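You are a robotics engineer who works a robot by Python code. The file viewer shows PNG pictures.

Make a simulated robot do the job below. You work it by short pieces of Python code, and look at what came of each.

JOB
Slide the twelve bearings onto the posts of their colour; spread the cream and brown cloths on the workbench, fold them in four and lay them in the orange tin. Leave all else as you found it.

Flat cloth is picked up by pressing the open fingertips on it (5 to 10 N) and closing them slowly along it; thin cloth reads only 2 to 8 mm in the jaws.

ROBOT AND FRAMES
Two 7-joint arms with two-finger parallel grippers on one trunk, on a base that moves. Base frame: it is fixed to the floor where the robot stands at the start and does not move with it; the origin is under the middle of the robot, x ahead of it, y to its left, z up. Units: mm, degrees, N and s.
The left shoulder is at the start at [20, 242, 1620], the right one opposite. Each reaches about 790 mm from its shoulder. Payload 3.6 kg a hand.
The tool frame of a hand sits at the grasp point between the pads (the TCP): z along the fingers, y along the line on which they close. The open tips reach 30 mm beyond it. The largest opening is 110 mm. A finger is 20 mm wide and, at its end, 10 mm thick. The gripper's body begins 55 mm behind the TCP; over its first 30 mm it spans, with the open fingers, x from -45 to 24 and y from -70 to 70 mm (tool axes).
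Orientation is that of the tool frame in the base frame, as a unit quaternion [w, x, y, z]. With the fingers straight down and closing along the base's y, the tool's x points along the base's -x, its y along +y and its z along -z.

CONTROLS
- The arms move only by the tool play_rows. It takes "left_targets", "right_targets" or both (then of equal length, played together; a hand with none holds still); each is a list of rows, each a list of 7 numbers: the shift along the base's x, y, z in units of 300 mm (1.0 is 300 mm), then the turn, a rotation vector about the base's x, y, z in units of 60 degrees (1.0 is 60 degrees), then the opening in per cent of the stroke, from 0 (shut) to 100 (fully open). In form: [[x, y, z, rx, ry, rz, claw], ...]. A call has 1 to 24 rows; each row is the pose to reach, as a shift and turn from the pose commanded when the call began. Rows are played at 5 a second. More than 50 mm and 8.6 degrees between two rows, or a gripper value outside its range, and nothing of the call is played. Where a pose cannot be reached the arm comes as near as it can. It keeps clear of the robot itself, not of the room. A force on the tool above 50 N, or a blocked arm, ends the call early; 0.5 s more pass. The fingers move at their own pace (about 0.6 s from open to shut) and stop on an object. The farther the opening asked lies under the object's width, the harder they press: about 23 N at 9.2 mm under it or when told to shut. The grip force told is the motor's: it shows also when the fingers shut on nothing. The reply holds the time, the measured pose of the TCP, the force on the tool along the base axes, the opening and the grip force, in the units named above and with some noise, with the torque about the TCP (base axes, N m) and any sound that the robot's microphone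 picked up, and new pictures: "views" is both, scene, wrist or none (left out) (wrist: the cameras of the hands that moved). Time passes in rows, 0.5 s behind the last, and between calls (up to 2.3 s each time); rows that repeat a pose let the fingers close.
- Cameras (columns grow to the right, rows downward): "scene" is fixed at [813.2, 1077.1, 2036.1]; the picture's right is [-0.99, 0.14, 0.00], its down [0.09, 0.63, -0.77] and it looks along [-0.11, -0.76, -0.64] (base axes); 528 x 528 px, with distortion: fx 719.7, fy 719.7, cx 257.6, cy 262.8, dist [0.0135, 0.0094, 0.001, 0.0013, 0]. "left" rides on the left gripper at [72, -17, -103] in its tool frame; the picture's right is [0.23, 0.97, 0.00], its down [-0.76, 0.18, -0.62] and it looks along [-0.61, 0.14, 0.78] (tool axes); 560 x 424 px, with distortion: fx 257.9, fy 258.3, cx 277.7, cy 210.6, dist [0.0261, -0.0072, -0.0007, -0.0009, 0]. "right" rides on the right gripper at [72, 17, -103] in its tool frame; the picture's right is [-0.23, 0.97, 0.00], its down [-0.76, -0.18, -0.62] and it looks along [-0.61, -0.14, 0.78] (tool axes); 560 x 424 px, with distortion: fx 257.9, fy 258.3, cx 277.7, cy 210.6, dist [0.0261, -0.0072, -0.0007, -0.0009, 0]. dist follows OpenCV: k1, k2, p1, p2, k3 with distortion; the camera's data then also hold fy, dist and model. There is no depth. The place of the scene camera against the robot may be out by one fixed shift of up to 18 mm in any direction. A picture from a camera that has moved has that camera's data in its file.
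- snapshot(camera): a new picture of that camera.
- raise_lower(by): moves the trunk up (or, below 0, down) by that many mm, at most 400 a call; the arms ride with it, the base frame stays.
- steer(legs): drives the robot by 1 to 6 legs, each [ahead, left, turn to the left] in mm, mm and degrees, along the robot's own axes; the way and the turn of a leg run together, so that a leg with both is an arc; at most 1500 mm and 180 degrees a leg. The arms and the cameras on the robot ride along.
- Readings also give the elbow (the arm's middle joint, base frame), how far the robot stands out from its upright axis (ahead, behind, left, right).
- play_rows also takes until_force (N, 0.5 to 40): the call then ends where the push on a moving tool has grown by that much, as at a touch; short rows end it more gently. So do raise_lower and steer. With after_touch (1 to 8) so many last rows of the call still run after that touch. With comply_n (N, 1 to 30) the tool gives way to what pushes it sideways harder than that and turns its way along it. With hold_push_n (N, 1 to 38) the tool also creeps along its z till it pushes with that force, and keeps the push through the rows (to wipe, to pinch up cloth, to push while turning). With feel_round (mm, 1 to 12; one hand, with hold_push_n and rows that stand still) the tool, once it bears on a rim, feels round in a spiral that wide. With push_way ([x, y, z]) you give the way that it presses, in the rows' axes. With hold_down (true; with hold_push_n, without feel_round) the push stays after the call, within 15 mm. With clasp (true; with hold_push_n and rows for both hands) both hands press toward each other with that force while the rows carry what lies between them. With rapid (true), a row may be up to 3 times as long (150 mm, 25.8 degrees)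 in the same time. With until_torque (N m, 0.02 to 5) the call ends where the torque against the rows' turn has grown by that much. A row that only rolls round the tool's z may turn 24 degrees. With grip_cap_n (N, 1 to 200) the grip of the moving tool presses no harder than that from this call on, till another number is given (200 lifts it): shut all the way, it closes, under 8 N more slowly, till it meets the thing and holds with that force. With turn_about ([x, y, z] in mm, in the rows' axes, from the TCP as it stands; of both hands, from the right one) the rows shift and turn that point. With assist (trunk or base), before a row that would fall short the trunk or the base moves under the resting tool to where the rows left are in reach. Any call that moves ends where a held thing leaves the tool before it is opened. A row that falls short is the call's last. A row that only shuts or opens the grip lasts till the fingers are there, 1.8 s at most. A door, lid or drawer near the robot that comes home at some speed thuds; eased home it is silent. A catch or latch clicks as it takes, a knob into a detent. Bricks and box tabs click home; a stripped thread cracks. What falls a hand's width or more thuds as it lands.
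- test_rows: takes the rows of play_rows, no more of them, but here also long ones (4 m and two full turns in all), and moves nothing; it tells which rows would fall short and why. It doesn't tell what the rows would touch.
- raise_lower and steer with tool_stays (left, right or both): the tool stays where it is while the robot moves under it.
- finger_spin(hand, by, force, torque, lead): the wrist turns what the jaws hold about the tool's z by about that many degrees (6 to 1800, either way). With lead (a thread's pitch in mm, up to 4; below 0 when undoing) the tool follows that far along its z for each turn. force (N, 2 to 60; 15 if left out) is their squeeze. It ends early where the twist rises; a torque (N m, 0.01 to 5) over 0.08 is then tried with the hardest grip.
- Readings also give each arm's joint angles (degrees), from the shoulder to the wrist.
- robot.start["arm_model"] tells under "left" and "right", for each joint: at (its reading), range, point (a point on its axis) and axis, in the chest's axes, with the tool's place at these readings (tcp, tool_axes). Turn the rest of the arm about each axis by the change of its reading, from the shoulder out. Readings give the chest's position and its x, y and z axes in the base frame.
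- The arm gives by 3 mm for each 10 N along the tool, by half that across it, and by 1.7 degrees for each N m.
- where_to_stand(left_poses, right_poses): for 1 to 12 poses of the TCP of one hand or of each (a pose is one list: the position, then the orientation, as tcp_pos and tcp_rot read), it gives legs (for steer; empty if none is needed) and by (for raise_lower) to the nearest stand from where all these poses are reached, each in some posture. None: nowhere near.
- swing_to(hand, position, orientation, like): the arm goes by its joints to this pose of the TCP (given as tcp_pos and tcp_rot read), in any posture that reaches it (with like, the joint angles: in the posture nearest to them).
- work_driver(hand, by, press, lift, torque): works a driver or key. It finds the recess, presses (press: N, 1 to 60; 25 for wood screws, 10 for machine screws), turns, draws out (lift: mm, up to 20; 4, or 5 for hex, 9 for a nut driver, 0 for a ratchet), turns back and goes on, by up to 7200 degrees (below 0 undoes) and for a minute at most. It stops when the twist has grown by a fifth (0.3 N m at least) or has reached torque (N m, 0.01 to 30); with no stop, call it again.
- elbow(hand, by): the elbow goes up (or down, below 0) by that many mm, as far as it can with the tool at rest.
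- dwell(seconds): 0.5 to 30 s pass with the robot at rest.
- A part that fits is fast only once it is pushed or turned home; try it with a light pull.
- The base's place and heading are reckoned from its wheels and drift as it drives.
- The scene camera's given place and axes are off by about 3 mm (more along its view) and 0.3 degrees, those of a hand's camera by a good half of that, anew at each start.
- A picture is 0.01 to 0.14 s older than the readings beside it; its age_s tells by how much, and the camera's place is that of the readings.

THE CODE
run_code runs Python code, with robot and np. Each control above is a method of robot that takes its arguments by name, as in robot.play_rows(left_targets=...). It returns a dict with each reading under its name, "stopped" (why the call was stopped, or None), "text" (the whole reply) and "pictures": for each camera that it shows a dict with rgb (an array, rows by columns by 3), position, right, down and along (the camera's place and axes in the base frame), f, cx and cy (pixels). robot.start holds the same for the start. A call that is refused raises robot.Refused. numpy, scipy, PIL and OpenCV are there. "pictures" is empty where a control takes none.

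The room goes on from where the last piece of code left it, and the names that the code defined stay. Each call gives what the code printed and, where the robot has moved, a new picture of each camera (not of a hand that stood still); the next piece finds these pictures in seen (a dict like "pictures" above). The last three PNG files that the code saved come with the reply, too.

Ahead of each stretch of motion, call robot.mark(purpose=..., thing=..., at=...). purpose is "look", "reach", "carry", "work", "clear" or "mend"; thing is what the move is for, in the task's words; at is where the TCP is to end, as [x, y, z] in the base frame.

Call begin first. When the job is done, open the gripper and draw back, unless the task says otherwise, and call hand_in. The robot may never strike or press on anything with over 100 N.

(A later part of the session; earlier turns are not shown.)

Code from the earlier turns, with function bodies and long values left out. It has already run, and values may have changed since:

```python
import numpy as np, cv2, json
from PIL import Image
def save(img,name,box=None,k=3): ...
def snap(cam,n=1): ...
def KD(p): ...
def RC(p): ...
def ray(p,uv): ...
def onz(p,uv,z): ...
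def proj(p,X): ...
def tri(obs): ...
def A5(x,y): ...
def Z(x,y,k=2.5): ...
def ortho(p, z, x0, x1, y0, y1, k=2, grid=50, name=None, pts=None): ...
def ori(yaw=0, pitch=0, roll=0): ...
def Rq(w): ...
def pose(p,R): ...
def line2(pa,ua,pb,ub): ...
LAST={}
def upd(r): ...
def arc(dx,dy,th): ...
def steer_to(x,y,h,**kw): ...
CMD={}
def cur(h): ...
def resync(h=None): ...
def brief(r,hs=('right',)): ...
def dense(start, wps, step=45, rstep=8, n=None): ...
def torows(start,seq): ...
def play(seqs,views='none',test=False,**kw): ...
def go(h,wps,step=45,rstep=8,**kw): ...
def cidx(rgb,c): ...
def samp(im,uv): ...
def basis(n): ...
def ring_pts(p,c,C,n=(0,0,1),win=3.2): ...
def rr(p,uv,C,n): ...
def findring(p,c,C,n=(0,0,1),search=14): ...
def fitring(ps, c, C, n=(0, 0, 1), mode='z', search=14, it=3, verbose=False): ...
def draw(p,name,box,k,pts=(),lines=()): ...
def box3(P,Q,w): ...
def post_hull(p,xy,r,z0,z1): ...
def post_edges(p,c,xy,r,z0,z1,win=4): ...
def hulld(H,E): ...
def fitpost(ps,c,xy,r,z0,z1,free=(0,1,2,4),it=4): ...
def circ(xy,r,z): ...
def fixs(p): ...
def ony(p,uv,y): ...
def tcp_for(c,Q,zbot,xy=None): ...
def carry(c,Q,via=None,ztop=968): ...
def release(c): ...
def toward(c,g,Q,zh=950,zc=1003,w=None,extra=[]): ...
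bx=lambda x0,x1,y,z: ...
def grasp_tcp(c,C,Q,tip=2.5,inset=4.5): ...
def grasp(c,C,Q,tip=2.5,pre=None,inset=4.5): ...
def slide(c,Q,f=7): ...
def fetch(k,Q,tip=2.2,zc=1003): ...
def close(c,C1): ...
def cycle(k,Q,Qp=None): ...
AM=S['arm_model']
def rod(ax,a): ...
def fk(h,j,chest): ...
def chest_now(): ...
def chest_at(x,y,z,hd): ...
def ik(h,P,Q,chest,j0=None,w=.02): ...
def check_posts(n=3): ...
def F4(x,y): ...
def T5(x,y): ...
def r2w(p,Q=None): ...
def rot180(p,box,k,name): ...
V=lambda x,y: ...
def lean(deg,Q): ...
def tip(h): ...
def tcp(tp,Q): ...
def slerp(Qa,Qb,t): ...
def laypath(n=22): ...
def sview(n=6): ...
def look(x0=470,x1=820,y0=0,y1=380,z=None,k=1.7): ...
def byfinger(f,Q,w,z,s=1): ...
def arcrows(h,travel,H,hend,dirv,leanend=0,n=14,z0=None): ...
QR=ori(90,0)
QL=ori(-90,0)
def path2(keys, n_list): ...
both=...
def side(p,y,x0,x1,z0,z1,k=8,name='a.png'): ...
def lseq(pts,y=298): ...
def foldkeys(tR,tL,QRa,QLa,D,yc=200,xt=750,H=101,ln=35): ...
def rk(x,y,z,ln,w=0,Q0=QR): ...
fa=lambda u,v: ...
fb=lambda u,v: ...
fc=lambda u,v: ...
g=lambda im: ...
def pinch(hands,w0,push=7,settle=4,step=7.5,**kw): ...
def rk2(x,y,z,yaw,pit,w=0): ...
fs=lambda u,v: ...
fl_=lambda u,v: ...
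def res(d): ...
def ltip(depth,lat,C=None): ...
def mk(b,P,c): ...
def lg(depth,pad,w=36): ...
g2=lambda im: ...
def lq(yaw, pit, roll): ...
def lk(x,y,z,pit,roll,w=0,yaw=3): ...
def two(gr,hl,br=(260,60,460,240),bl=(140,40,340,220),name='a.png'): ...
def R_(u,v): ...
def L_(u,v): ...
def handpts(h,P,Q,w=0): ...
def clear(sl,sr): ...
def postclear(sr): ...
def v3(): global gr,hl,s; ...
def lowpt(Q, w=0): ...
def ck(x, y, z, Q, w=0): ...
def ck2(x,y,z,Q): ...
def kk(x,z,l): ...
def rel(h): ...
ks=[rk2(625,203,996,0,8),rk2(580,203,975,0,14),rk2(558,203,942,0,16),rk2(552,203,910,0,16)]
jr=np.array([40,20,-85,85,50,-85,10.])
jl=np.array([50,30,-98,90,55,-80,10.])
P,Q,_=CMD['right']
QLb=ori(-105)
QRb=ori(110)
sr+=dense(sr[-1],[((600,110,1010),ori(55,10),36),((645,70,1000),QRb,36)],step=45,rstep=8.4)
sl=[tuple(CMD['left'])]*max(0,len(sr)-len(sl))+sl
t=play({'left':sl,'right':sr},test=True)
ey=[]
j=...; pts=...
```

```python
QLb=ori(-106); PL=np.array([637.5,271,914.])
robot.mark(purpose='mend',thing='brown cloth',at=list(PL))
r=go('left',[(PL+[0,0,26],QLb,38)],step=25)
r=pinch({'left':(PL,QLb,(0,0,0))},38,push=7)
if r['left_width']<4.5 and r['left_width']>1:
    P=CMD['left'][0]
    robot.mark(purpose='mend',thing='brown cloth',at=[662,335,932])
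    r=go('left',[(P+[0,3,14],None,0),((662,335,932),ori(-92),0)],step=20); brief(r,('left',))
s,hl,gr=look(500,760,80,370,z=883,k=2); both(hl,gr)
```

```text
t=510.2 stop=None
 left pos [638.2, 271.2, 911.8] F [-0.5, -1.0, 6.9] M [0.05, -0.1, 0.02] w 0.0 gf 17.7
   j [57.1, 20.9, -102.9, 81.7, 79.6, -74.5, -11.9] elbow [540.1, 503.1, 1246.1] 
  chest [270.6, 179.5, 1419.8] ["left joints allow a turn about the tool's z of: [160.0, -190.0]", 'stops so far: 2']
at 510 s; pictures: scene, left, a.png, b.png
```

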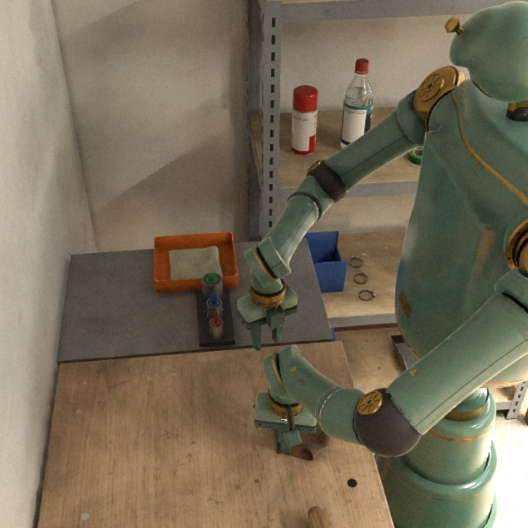

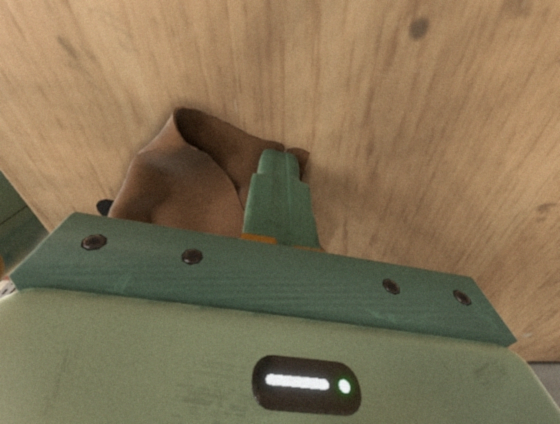

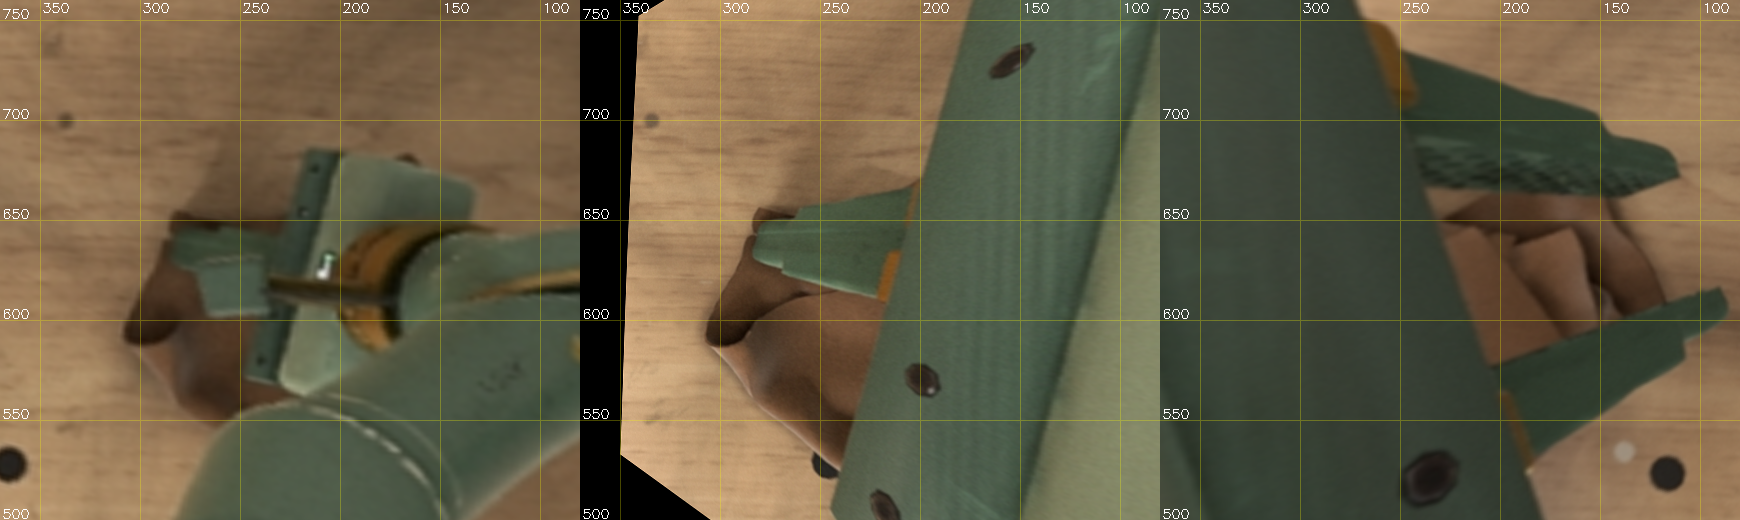

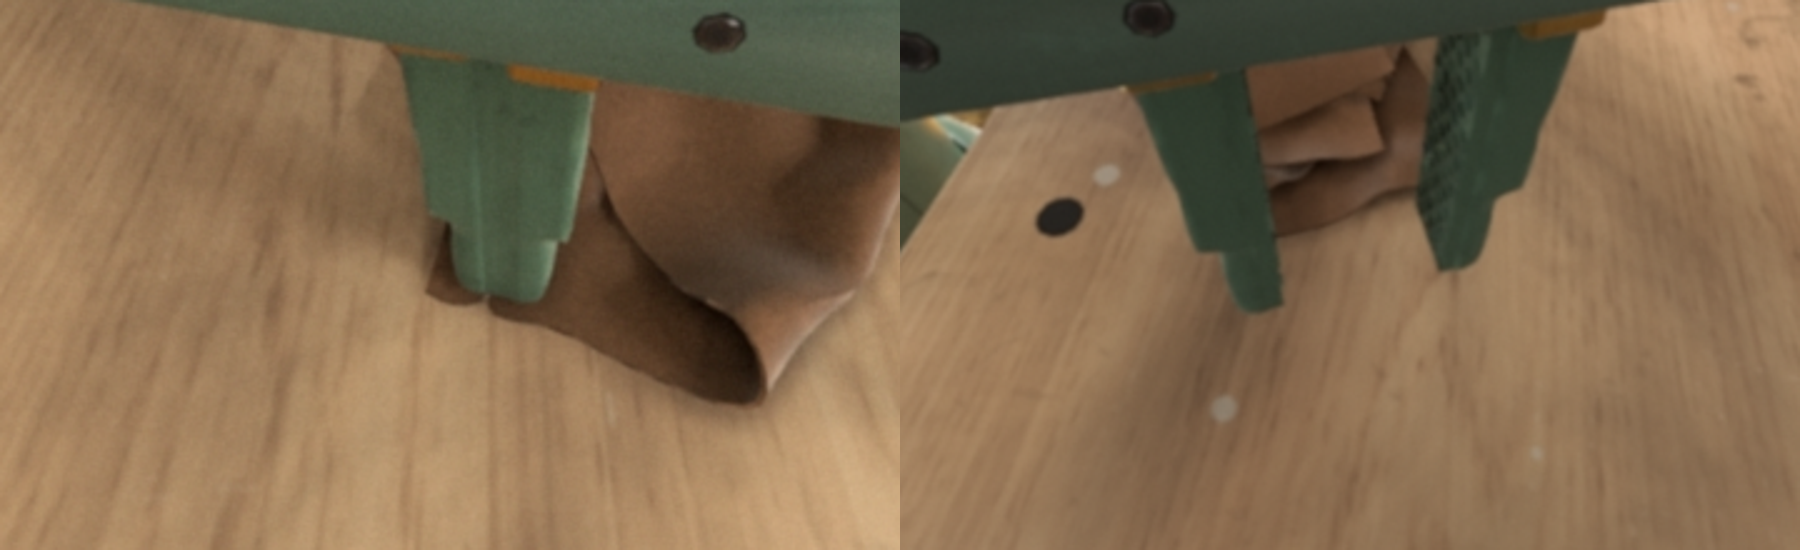

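```python
P=CMD['left'][0]
r=go('left',[(P+[0,2,20],None,0)],step=10); brief(r,('left',))
s,hl,gr=look(500,760,80,370,z=883,k=2)
Image.fromarray(g(hl['rgb'])).crop((130,60,380,240)).resize((1250,900),Image.LANCZOS).rotate(180).save('b.png')
```

```text
t=511.2 stop=None
 left pos [637.6, 273.9, 929.9] F [-0.5, -0.3, 0.8] M [0.05, -0.07, 0.02] w 0.0 gf 18.0
   j [58.9, 22.6, -102.8, 85.8, 81.2, -77.0, -9.7] elbow [544.3, 512.0, 1255.2] 
  chest [271.1, 179.6, 1419.8] ["left joints allow a turn about the tool's z of: [160.0, -180.0]", 'stops so far: 2']
at 511 s; pictures: scene, left, a.png, b.png
```

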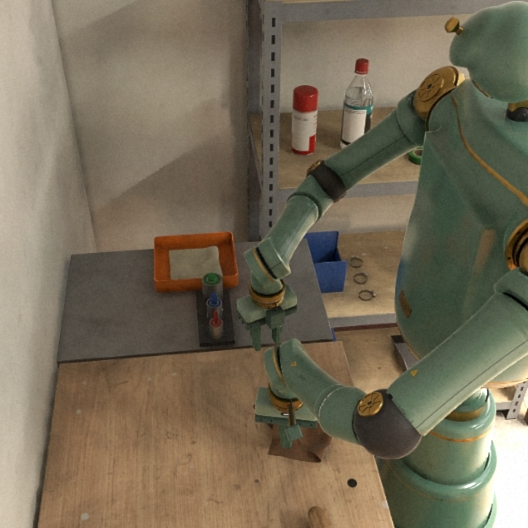

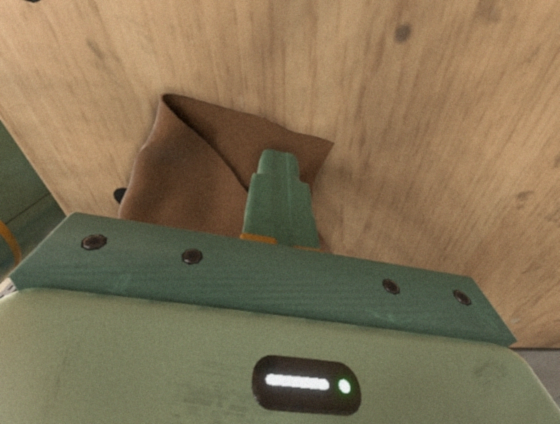

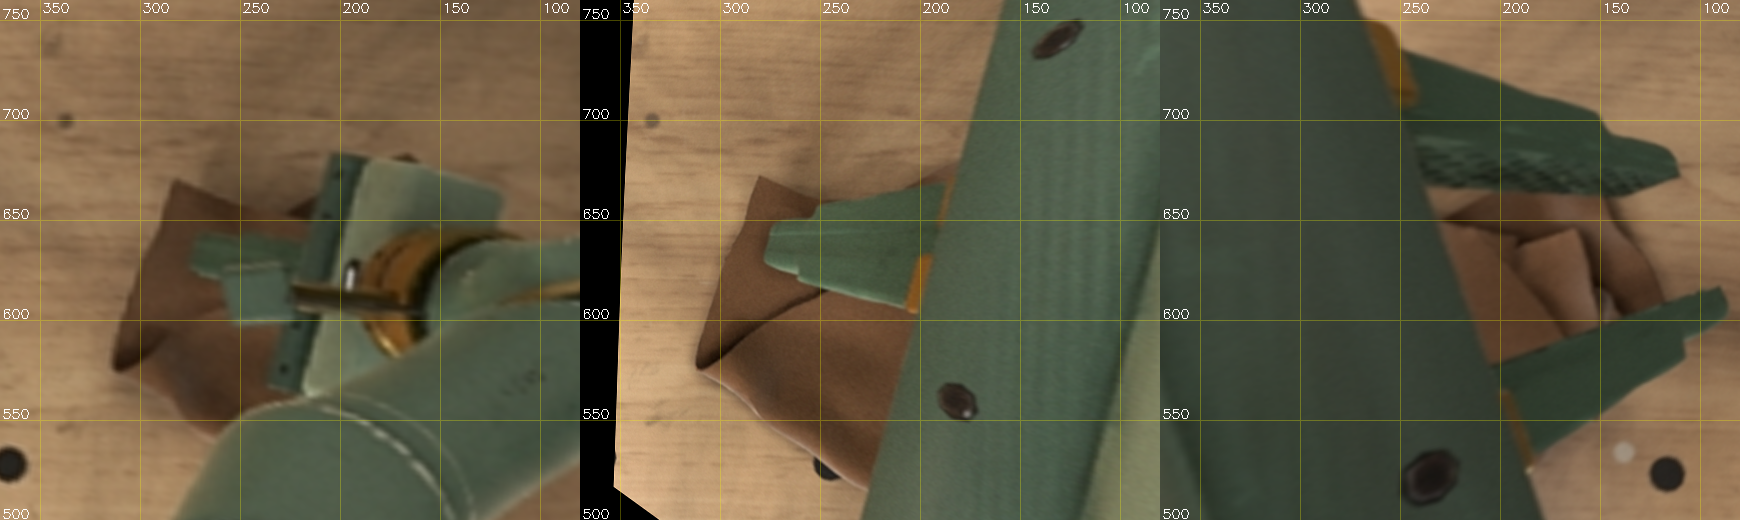

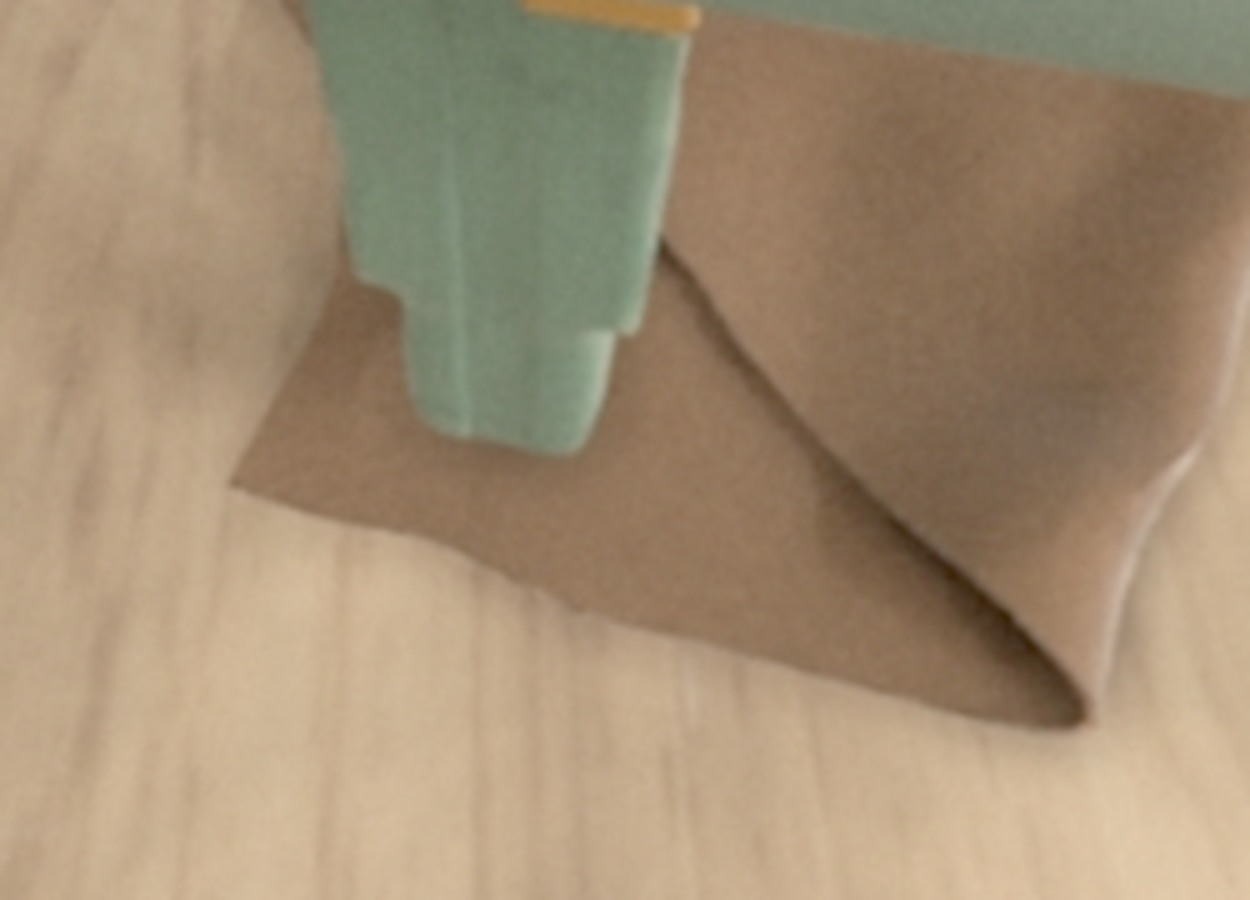

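```python
QLb=ori(-108); sd=np.array([-.951,.309,0]); iw=np.array([-.309,-.951,0]); BL=np.array([672,281,0.])
w0=48
PL=BL+sd*(10+5+w0/2)+iw*12+[0,0,914]; P1=BL+sd*(10+5+14)+iw*12+[0,0,917]
print(PL,P1)
robot.mark(purpose='mend',thing='brown cloth',at=list(np.round(PL)))
r=play({'left':[(P1+[0,0,10],QLb,28),(P1+[0,0,3],QLb,28),(P1,QLb,28),(PL+[0,0,3],QLb,w0),(PL+[0,0,1],QLb,w0)]})
ws=list(np.linspace(w0,14,7)[1:])+[0]
r=play({'left':[(PL,QLb,w0)]*4+[(PL,QLb,w) for w in ws]},hold_push_n=6); CMD['left'][2]=0; brief(r,('left',))
hl=snap('left',3)
Image.fromarray(g(hl['rgb'])).crop((130,60,380,240)).resize((1250,900),Image.LANCZOS).rotate(180).save('b.png')
```

```text
[631.2  281.64 914.  ] [640.71 278.55 917.  ]
t=525.0 stop=None
 left pos [630.8, 281.7, 911.8] F [-0.8, -0.7, 6.3] M [0.03, -0.07, 0.02] w 4.7 gf 3.1
   j [56.7, 23.1, -103.0, 84.2, 79.0, -74.2, -14.5] elbow [537.1, 515.4, 1246.1] 
  chest [270.6, 179.5, 1419.8] ["left joints allow a turn about the tool's z of: [160.0, -190.0]", 'stops so far: 2']
at 525 s; pictures: scene, left, b.png
```

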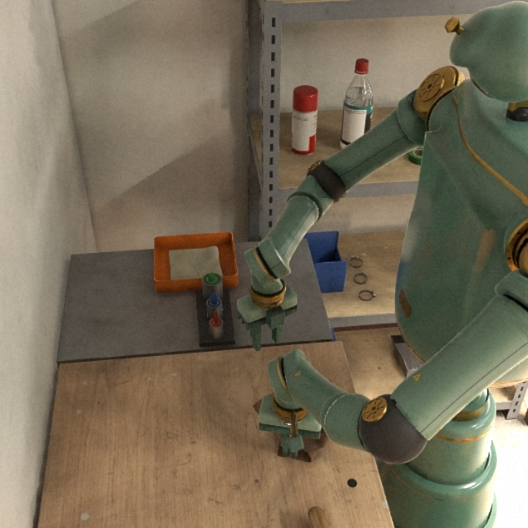

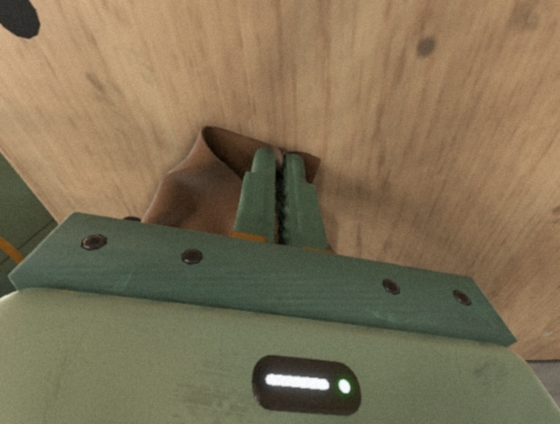

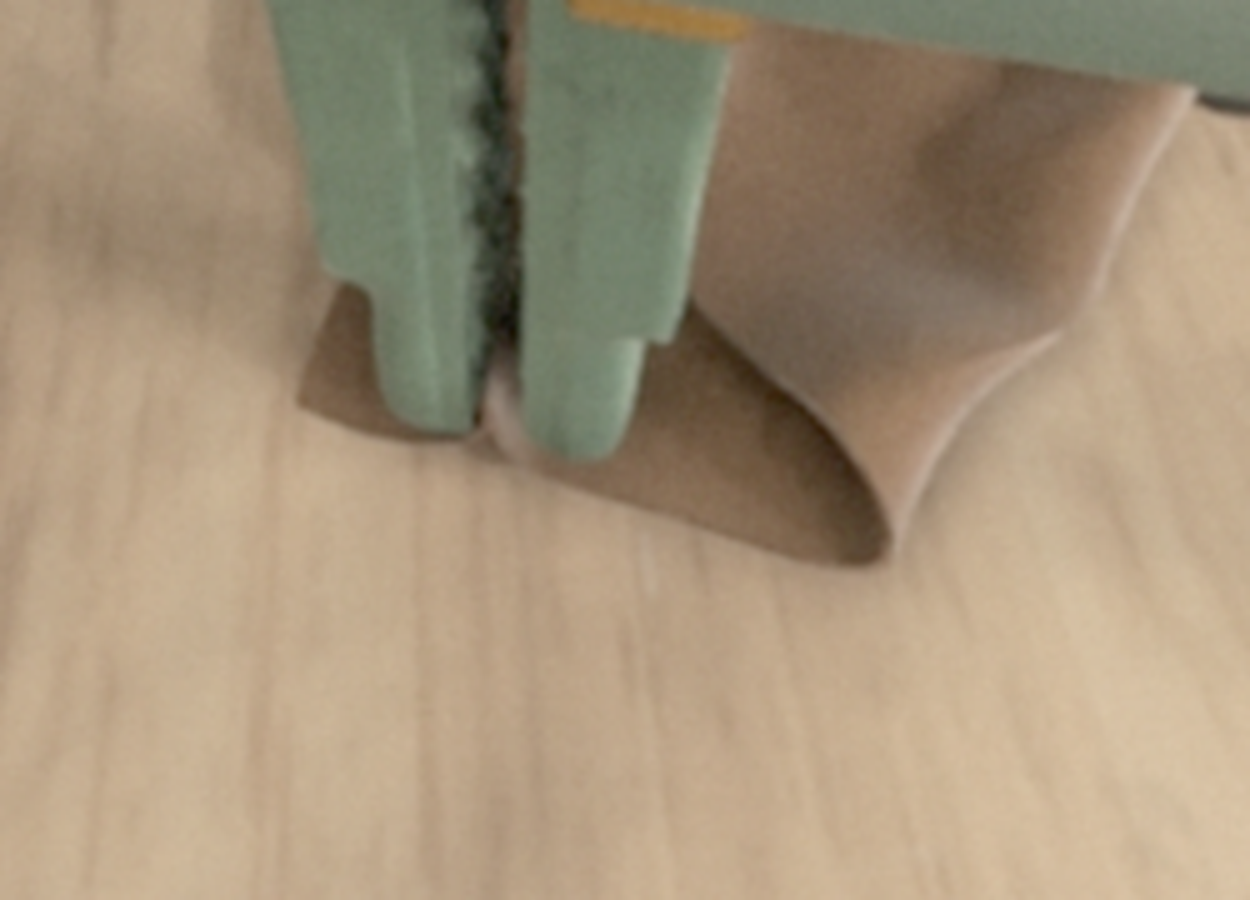

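```python
P,Q,_=CMD['left']
r=play({'left':[(P,Q,0)]*2},grip_cap_n=22); brief(r,('left',))
if 1<r['left_width']<5 and r['left_gripper_force']>10:
    robot.mark(purpose='mend',thing='brown cloth',at=[660,338,934])
    r=go('left',[(P+[0,3,14],None,0),((660,338,934),ori(-92),0)],step=20); brief(r,('left',))
s,hl,gr=look(500,760,80,370,z=883,k=2); both(hl,gr)
```

```text
t=525.5 stop=None
 left pos [630.8, 281.7, 911.8] F [-1.1, -0.8, 6.1] M [0.05, -0.12, 0.02] w 4.7 gf 3.4
   j [56.7, 23.1, -103.0, 84.2, 79.0, -74.2, -14.5] elbow [537.1, 515.4, 1246.1] 
  chest [270.6, 179.5, 1419.8] ["left joints allow a turn about the tool's z of: [160.0, -190.0]", 'stops so far: 2']
at 526 s; pictures: scene, a.png, b.png
```

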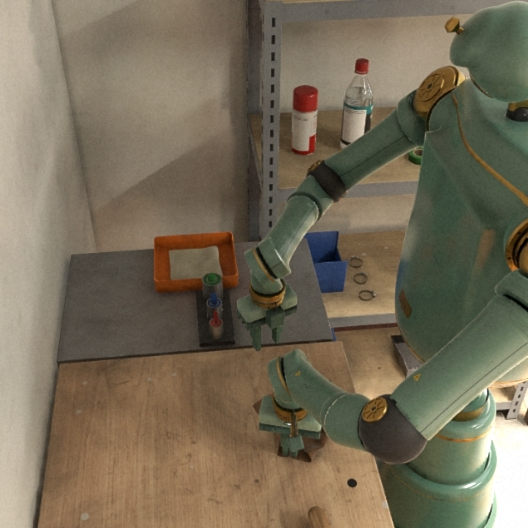

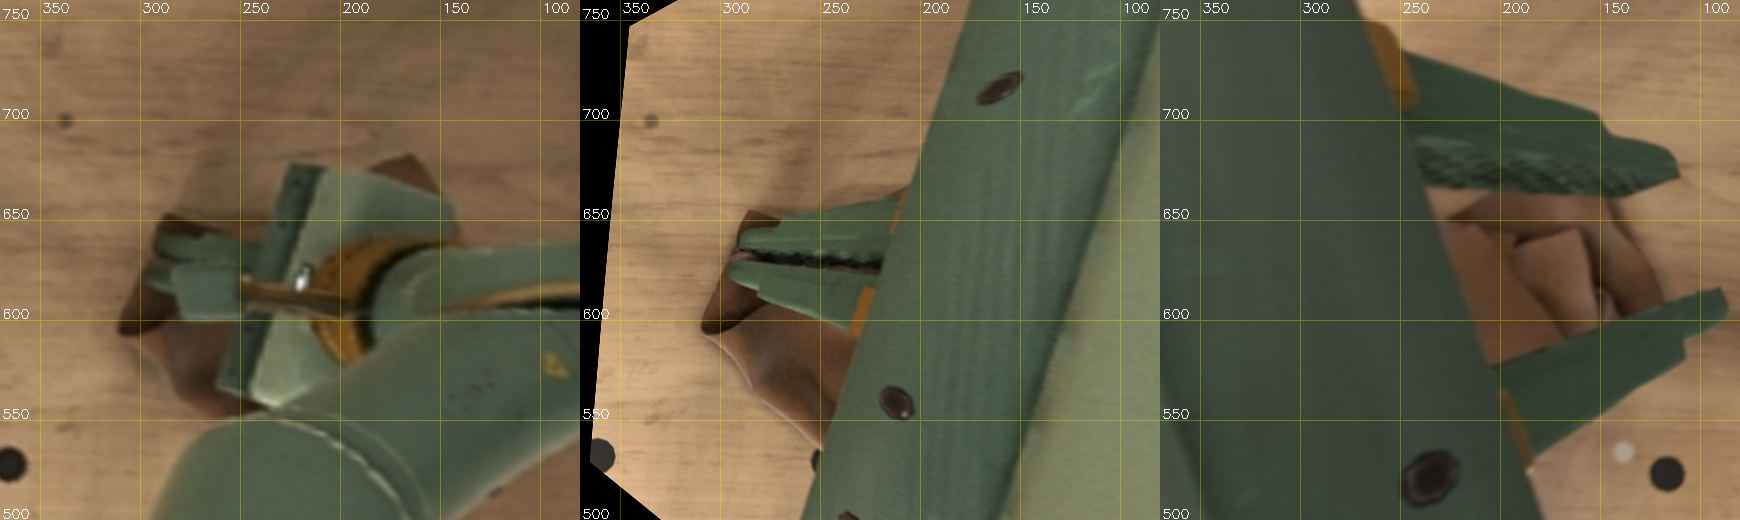

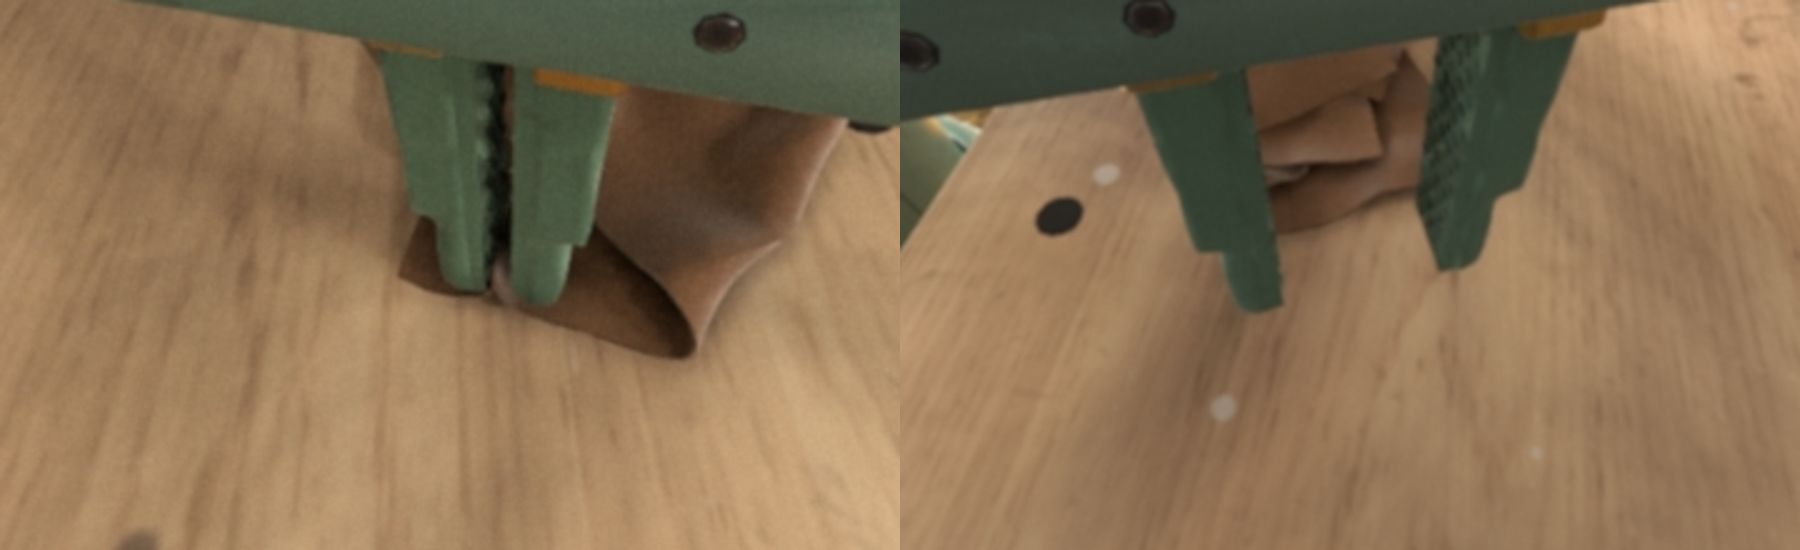

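```python
P,Q,_=CMD['left']
r=play({'left':[(P,Q,0)]*3},grip_cap_n=200); brief(r,('left',))
```

```text
t=526.2 stop=None
 left pos [630.8, 281.7, 911.8] F [-0.8, -0.8, 6.3] M [0.05, -0.07, 0.02] w 4.7 gf 2.9
   j [56.7, 23.1, -103.0, 84.2, 79.0, -74.2, -14.5] elbow [537.1, 515.4, 1246.1] 
  chest [270.6, 179.5, 1419.8] ["left joints allow a turn about the tool's z of: [160.0, -190.0]", 'stops so far: 2']
at 526 s; pictures: scene
```

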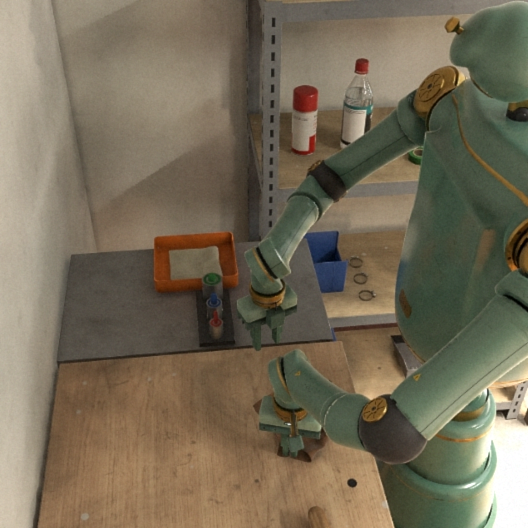

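```python
P,Q,_=CMD['left']
r=play({'left':[(P,Q,14),(P,Q,0),(P,Q,0)]}); brief(r,('left',))
hl=snap('left',3)
Image.fromarray(g(hl['rgb'])).crop((130,60,380,240)).resize((1000,720),Image.LANCZOS).rotate(180).save('b.png')
```

```text
t=528.0 stop=None
 left pos [631.2, 281.2, 912.1] F [-0.9, -0.2, 1.8] M [0.02, -0.07, 0.02] w 2.3 gf 22.6
   j [56.8, 23.0, -103.0, 84.1, 79.2, -74.4, -14.5] elbow [537.0, 514.1, 1246.1] 
  chest [270.9, 179.6, 1419.8] ["left joints allow a turn about the tool's z of: [160.0, -190.0]", 'stops so far: 2']
at 528 s; pictures: scene, b.png
```

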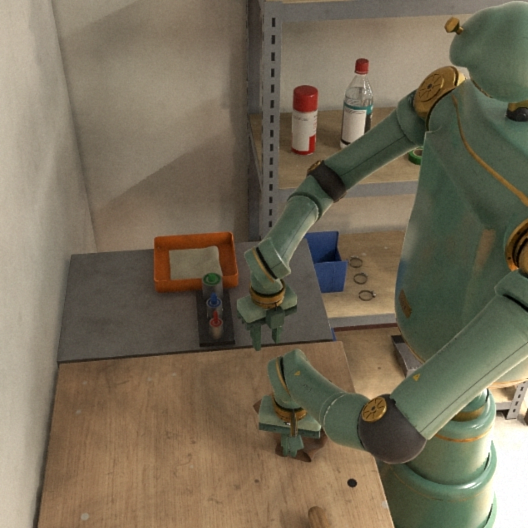

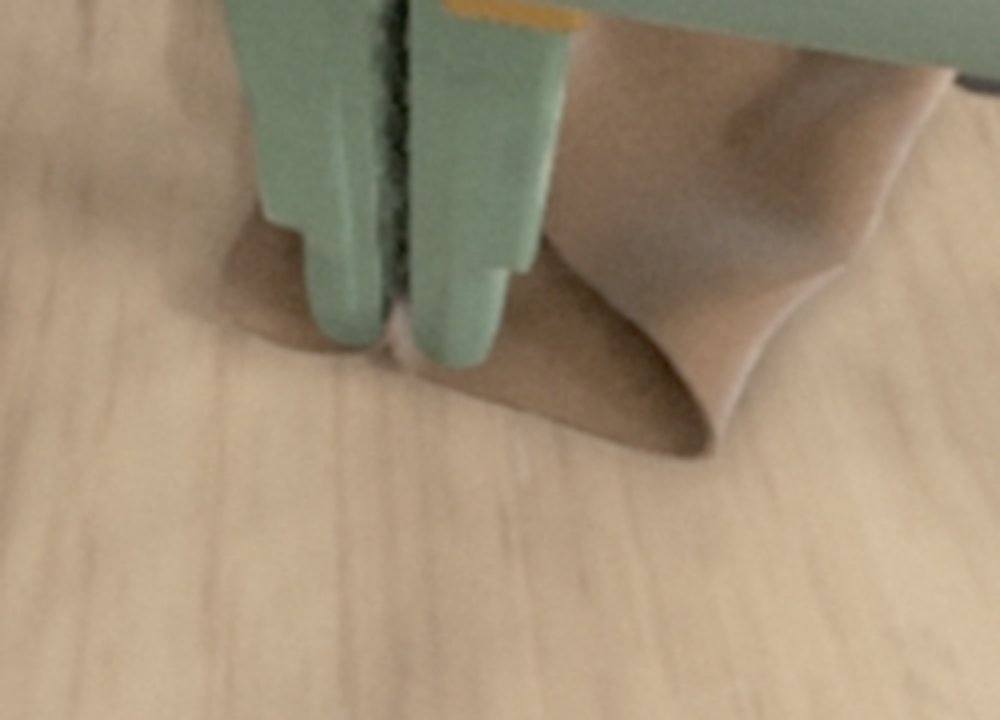

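```python
P,Q,_=CMD['left']
sl=dense(CMD['left'],[(P+[0,3,14],None,0),((660,345,936),ori(-92),0)],step=18)
sr=dense(CMD['right'],[((655,135,985),ori(115),48)],step=18)
print(clear(sl,sr))
robot.mark(purpose='mend',thing='brown cloth',at=[660,345,936])
r=play({'left':sl,'right':sr}); brief(r,('left','right'))
s,hl,gr=look(500,760,80,380,z=883,k=2); both(hl,gr)
```

```text
[70. 69. 71. 75. 94.]
t=529.5 stop=None
 left pos [660.1, 345.5, 934.5] F [-0.6, -0.5, 0.6] M [0.05, -0.08, -0.01] w 2.3 gf 23.1
   j [59.1, 32.0, -100.1, 86.4, 83.0, -74.8, -6.4] elbow [528.9, 559.1, 1267.0]
 right pos [654.9, 133.1, 980.4] F [-2.0, 1.8, -1.5] M [-0.24, -0.28, -0.05] w 48.4 gf 0.1
   j [41.3, 13.0, -68.1, 84.3, 77.0, -110.2, -18.6] elbow [496.3, -108.0, 1190.0] 
  chest [270.9, 179.6, 1419.8] ["left joints allow a turn about the tool's z of: [160.0, -180.0]", "right joints allow a turn about the tool's z of: [200.0, -150.0]", 'stops so far: 2']
at 529 s; pictures: scene, right, left, a.png, b.png
```

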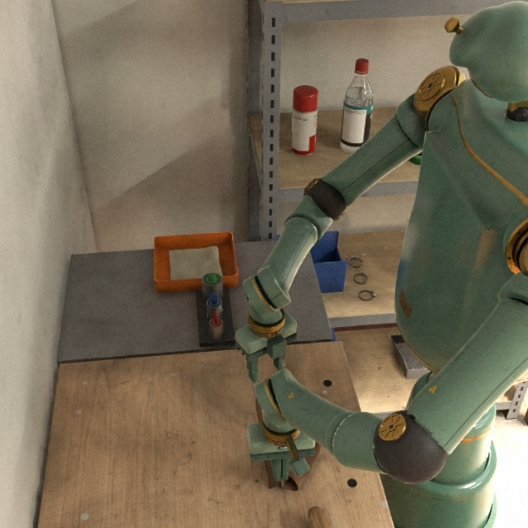

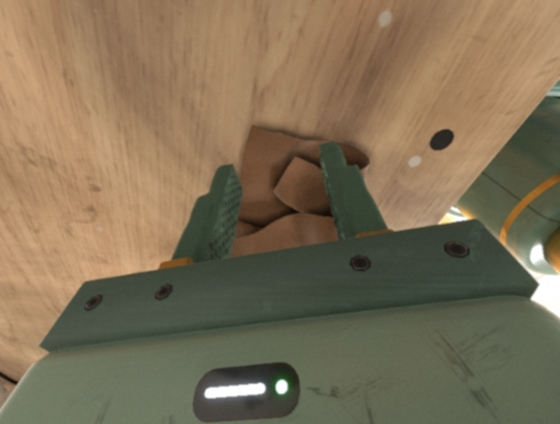

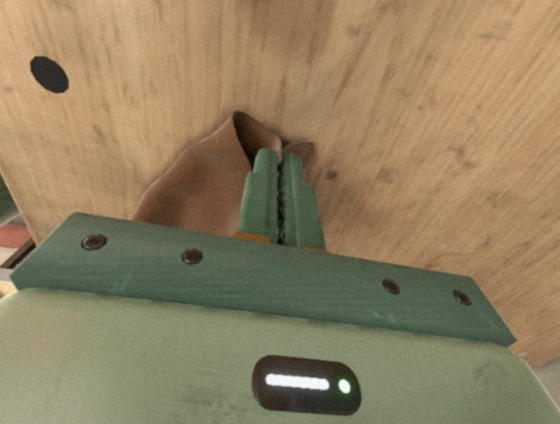

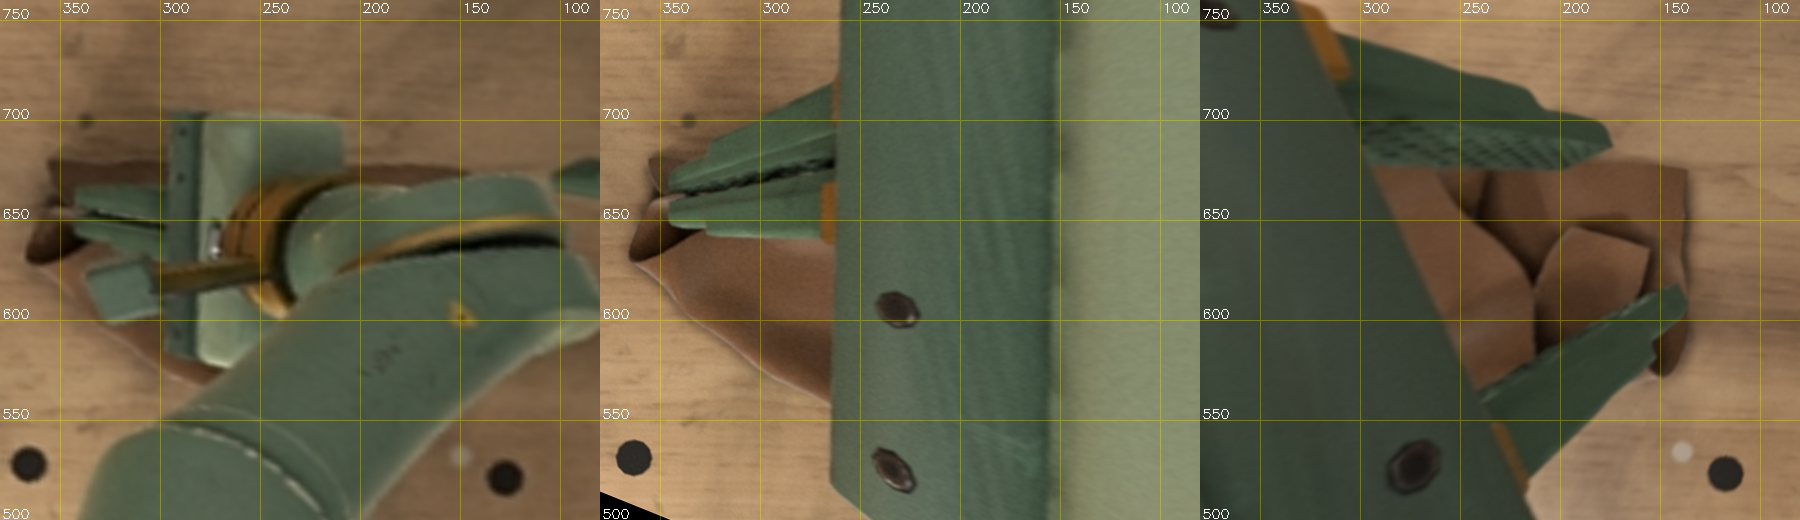

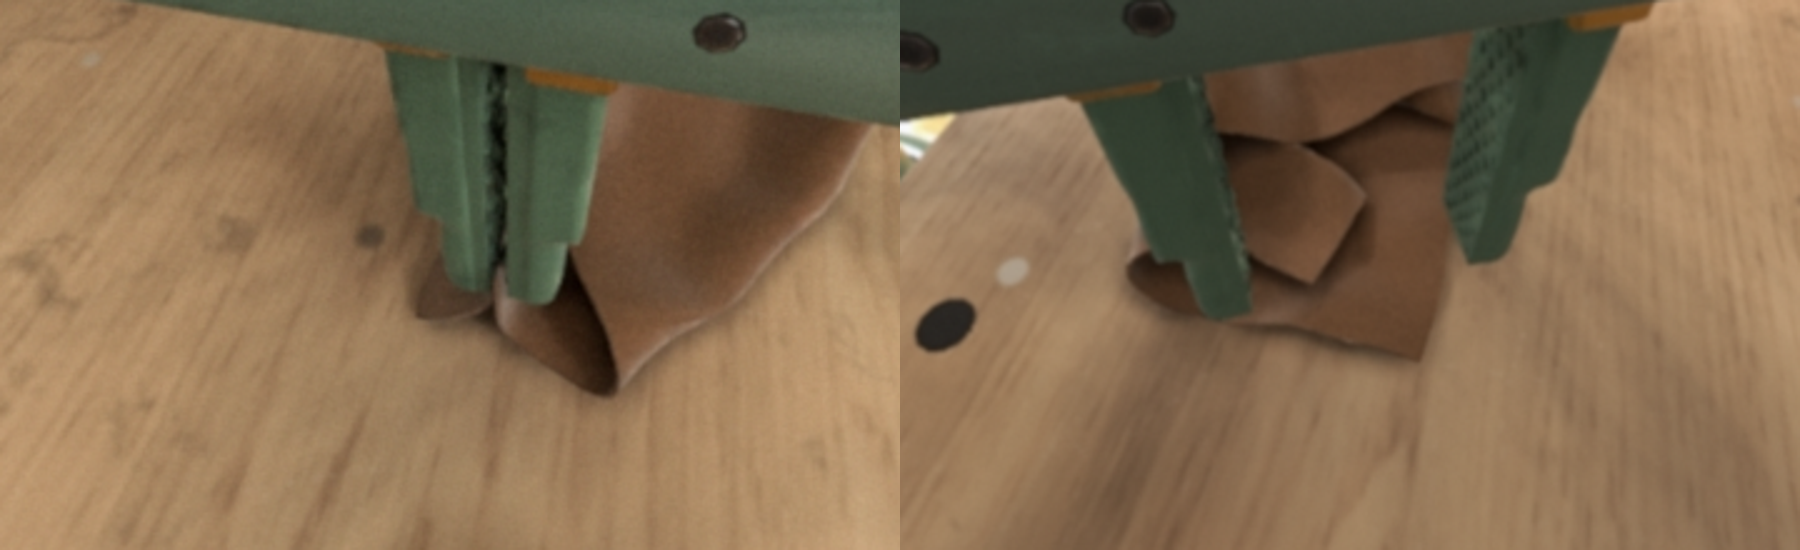

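```python
gr0=gr
robot.mark(purpose='mend',thing='brown cloth',at=[636,138,940])
r=go('right',[((636,138,940),QR,48)],step=20,rstep=8.4); brief(r)
gr=snap('right',4)
Image.fromarray(np.hstack([ortho(q_,883,560,700,110,230,5,10) for q_ in(gr0,gr)])).save('a.png')
Image.fromarray(g(gr['rgb'])).crop((180,80,400,240)).resize((1100,800),Image.LANCZOS).rotate(180).save('b.png')
print(gr0['position'],gr['position'])
```

```text
t=530.4 stop=None
 right pos [635.7, 136.5, 935.6] F [-1.4, 1.8, -1.4] M [-0.23, -0.19, -0.04] w 48.4 gf 0.0
   j [35.5, 11.1, -67.5, 80.1, 68.3, -104.4, 1.9] elbow [472.9, -97.9, 1169.0] 
  chest [270.8, 179.7, 1419.8] ["right joints allow a turn about the tool's z of: [170.0, -180.0]", 'stops so far: 2']
[ 670.    60.2 1083.7] [ 618.4   64.7 1039. ]
at 530 s; pictures: scene, right, a.png, b.png
```

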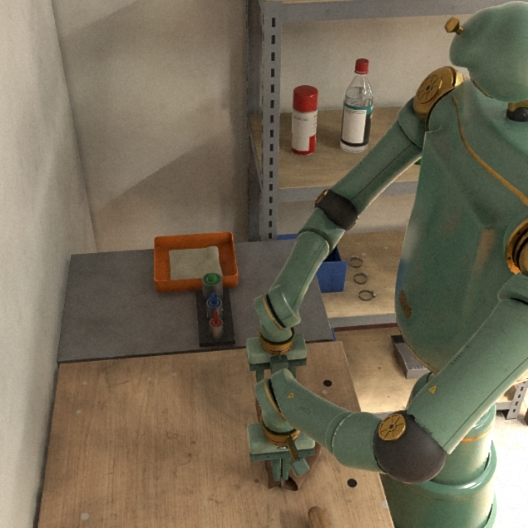

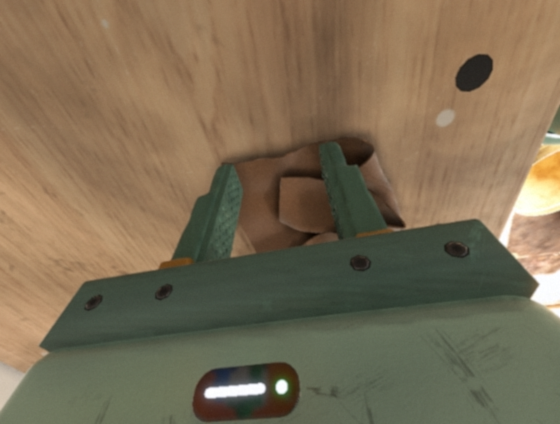

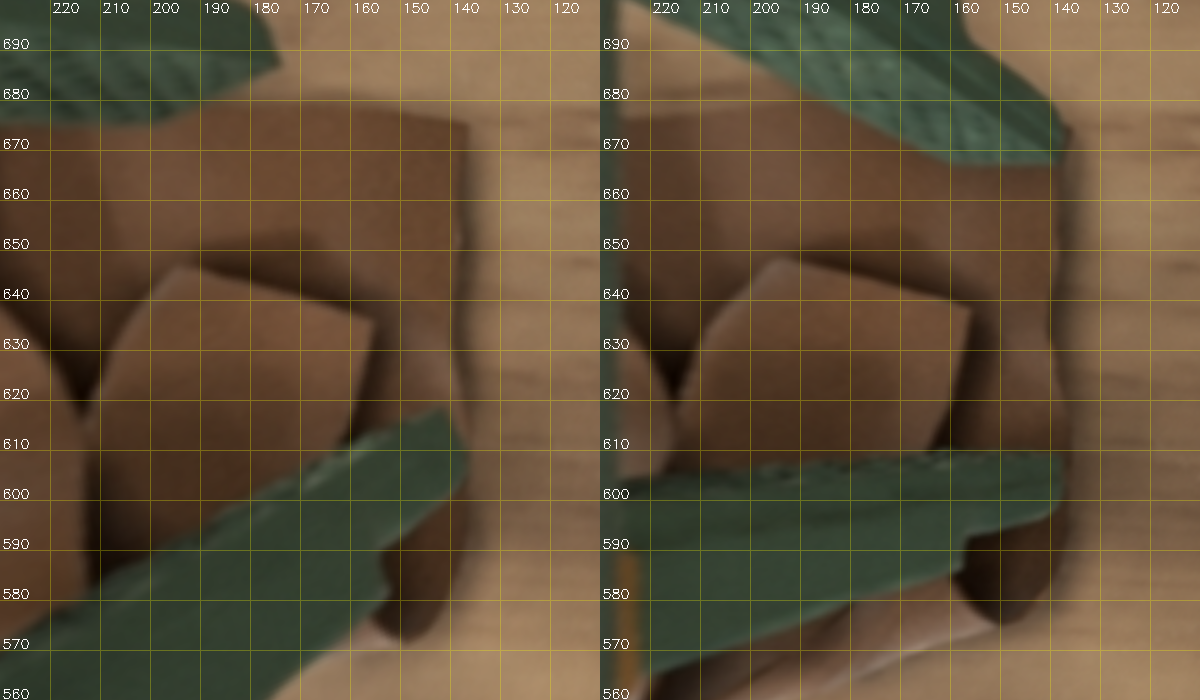

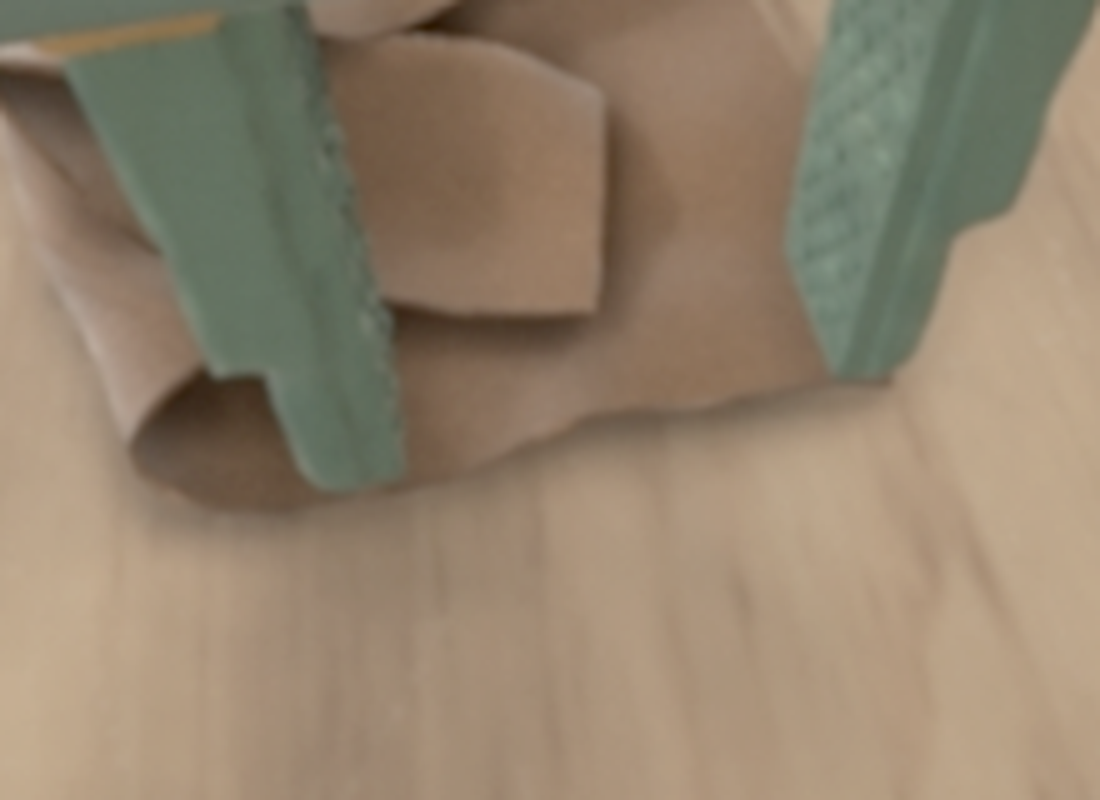

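```python
PR=np.array([636,142.3,914.])
robot.mark(purpose='mend',thing='brown cloth',at=list(PR))
r=pinch({'right':(PR,QR,(0,0,0))},48,push=6,step=6.5)
gr=snap('right',4)
Image.fromarray(g(gr['rgb'])).crop((180,80,400,240)).resize((1100,800),Image.LANCZOS).rotate(180).save('b.png')
```

```text
t=534.1 stop=None
 right pos [635.8, 141.3, 911.9] F [-1.6, 1.8, 4.7] M [-0.19, -0.21, -0.06] w 2.3 gf 22.9
   j [34.8, 9.2, -68.4, 74.8, 64.4, -98.5, -2.3] elbow [470.1, -87.9, 1166.0] 
  chest [270.3, 179.6, 1419.9] ["right joints allow a turn about the tool's z of: [160.0, -170.0]", 'stops so far: 2']
at 534 s; pictures: scene, right, b.png
```

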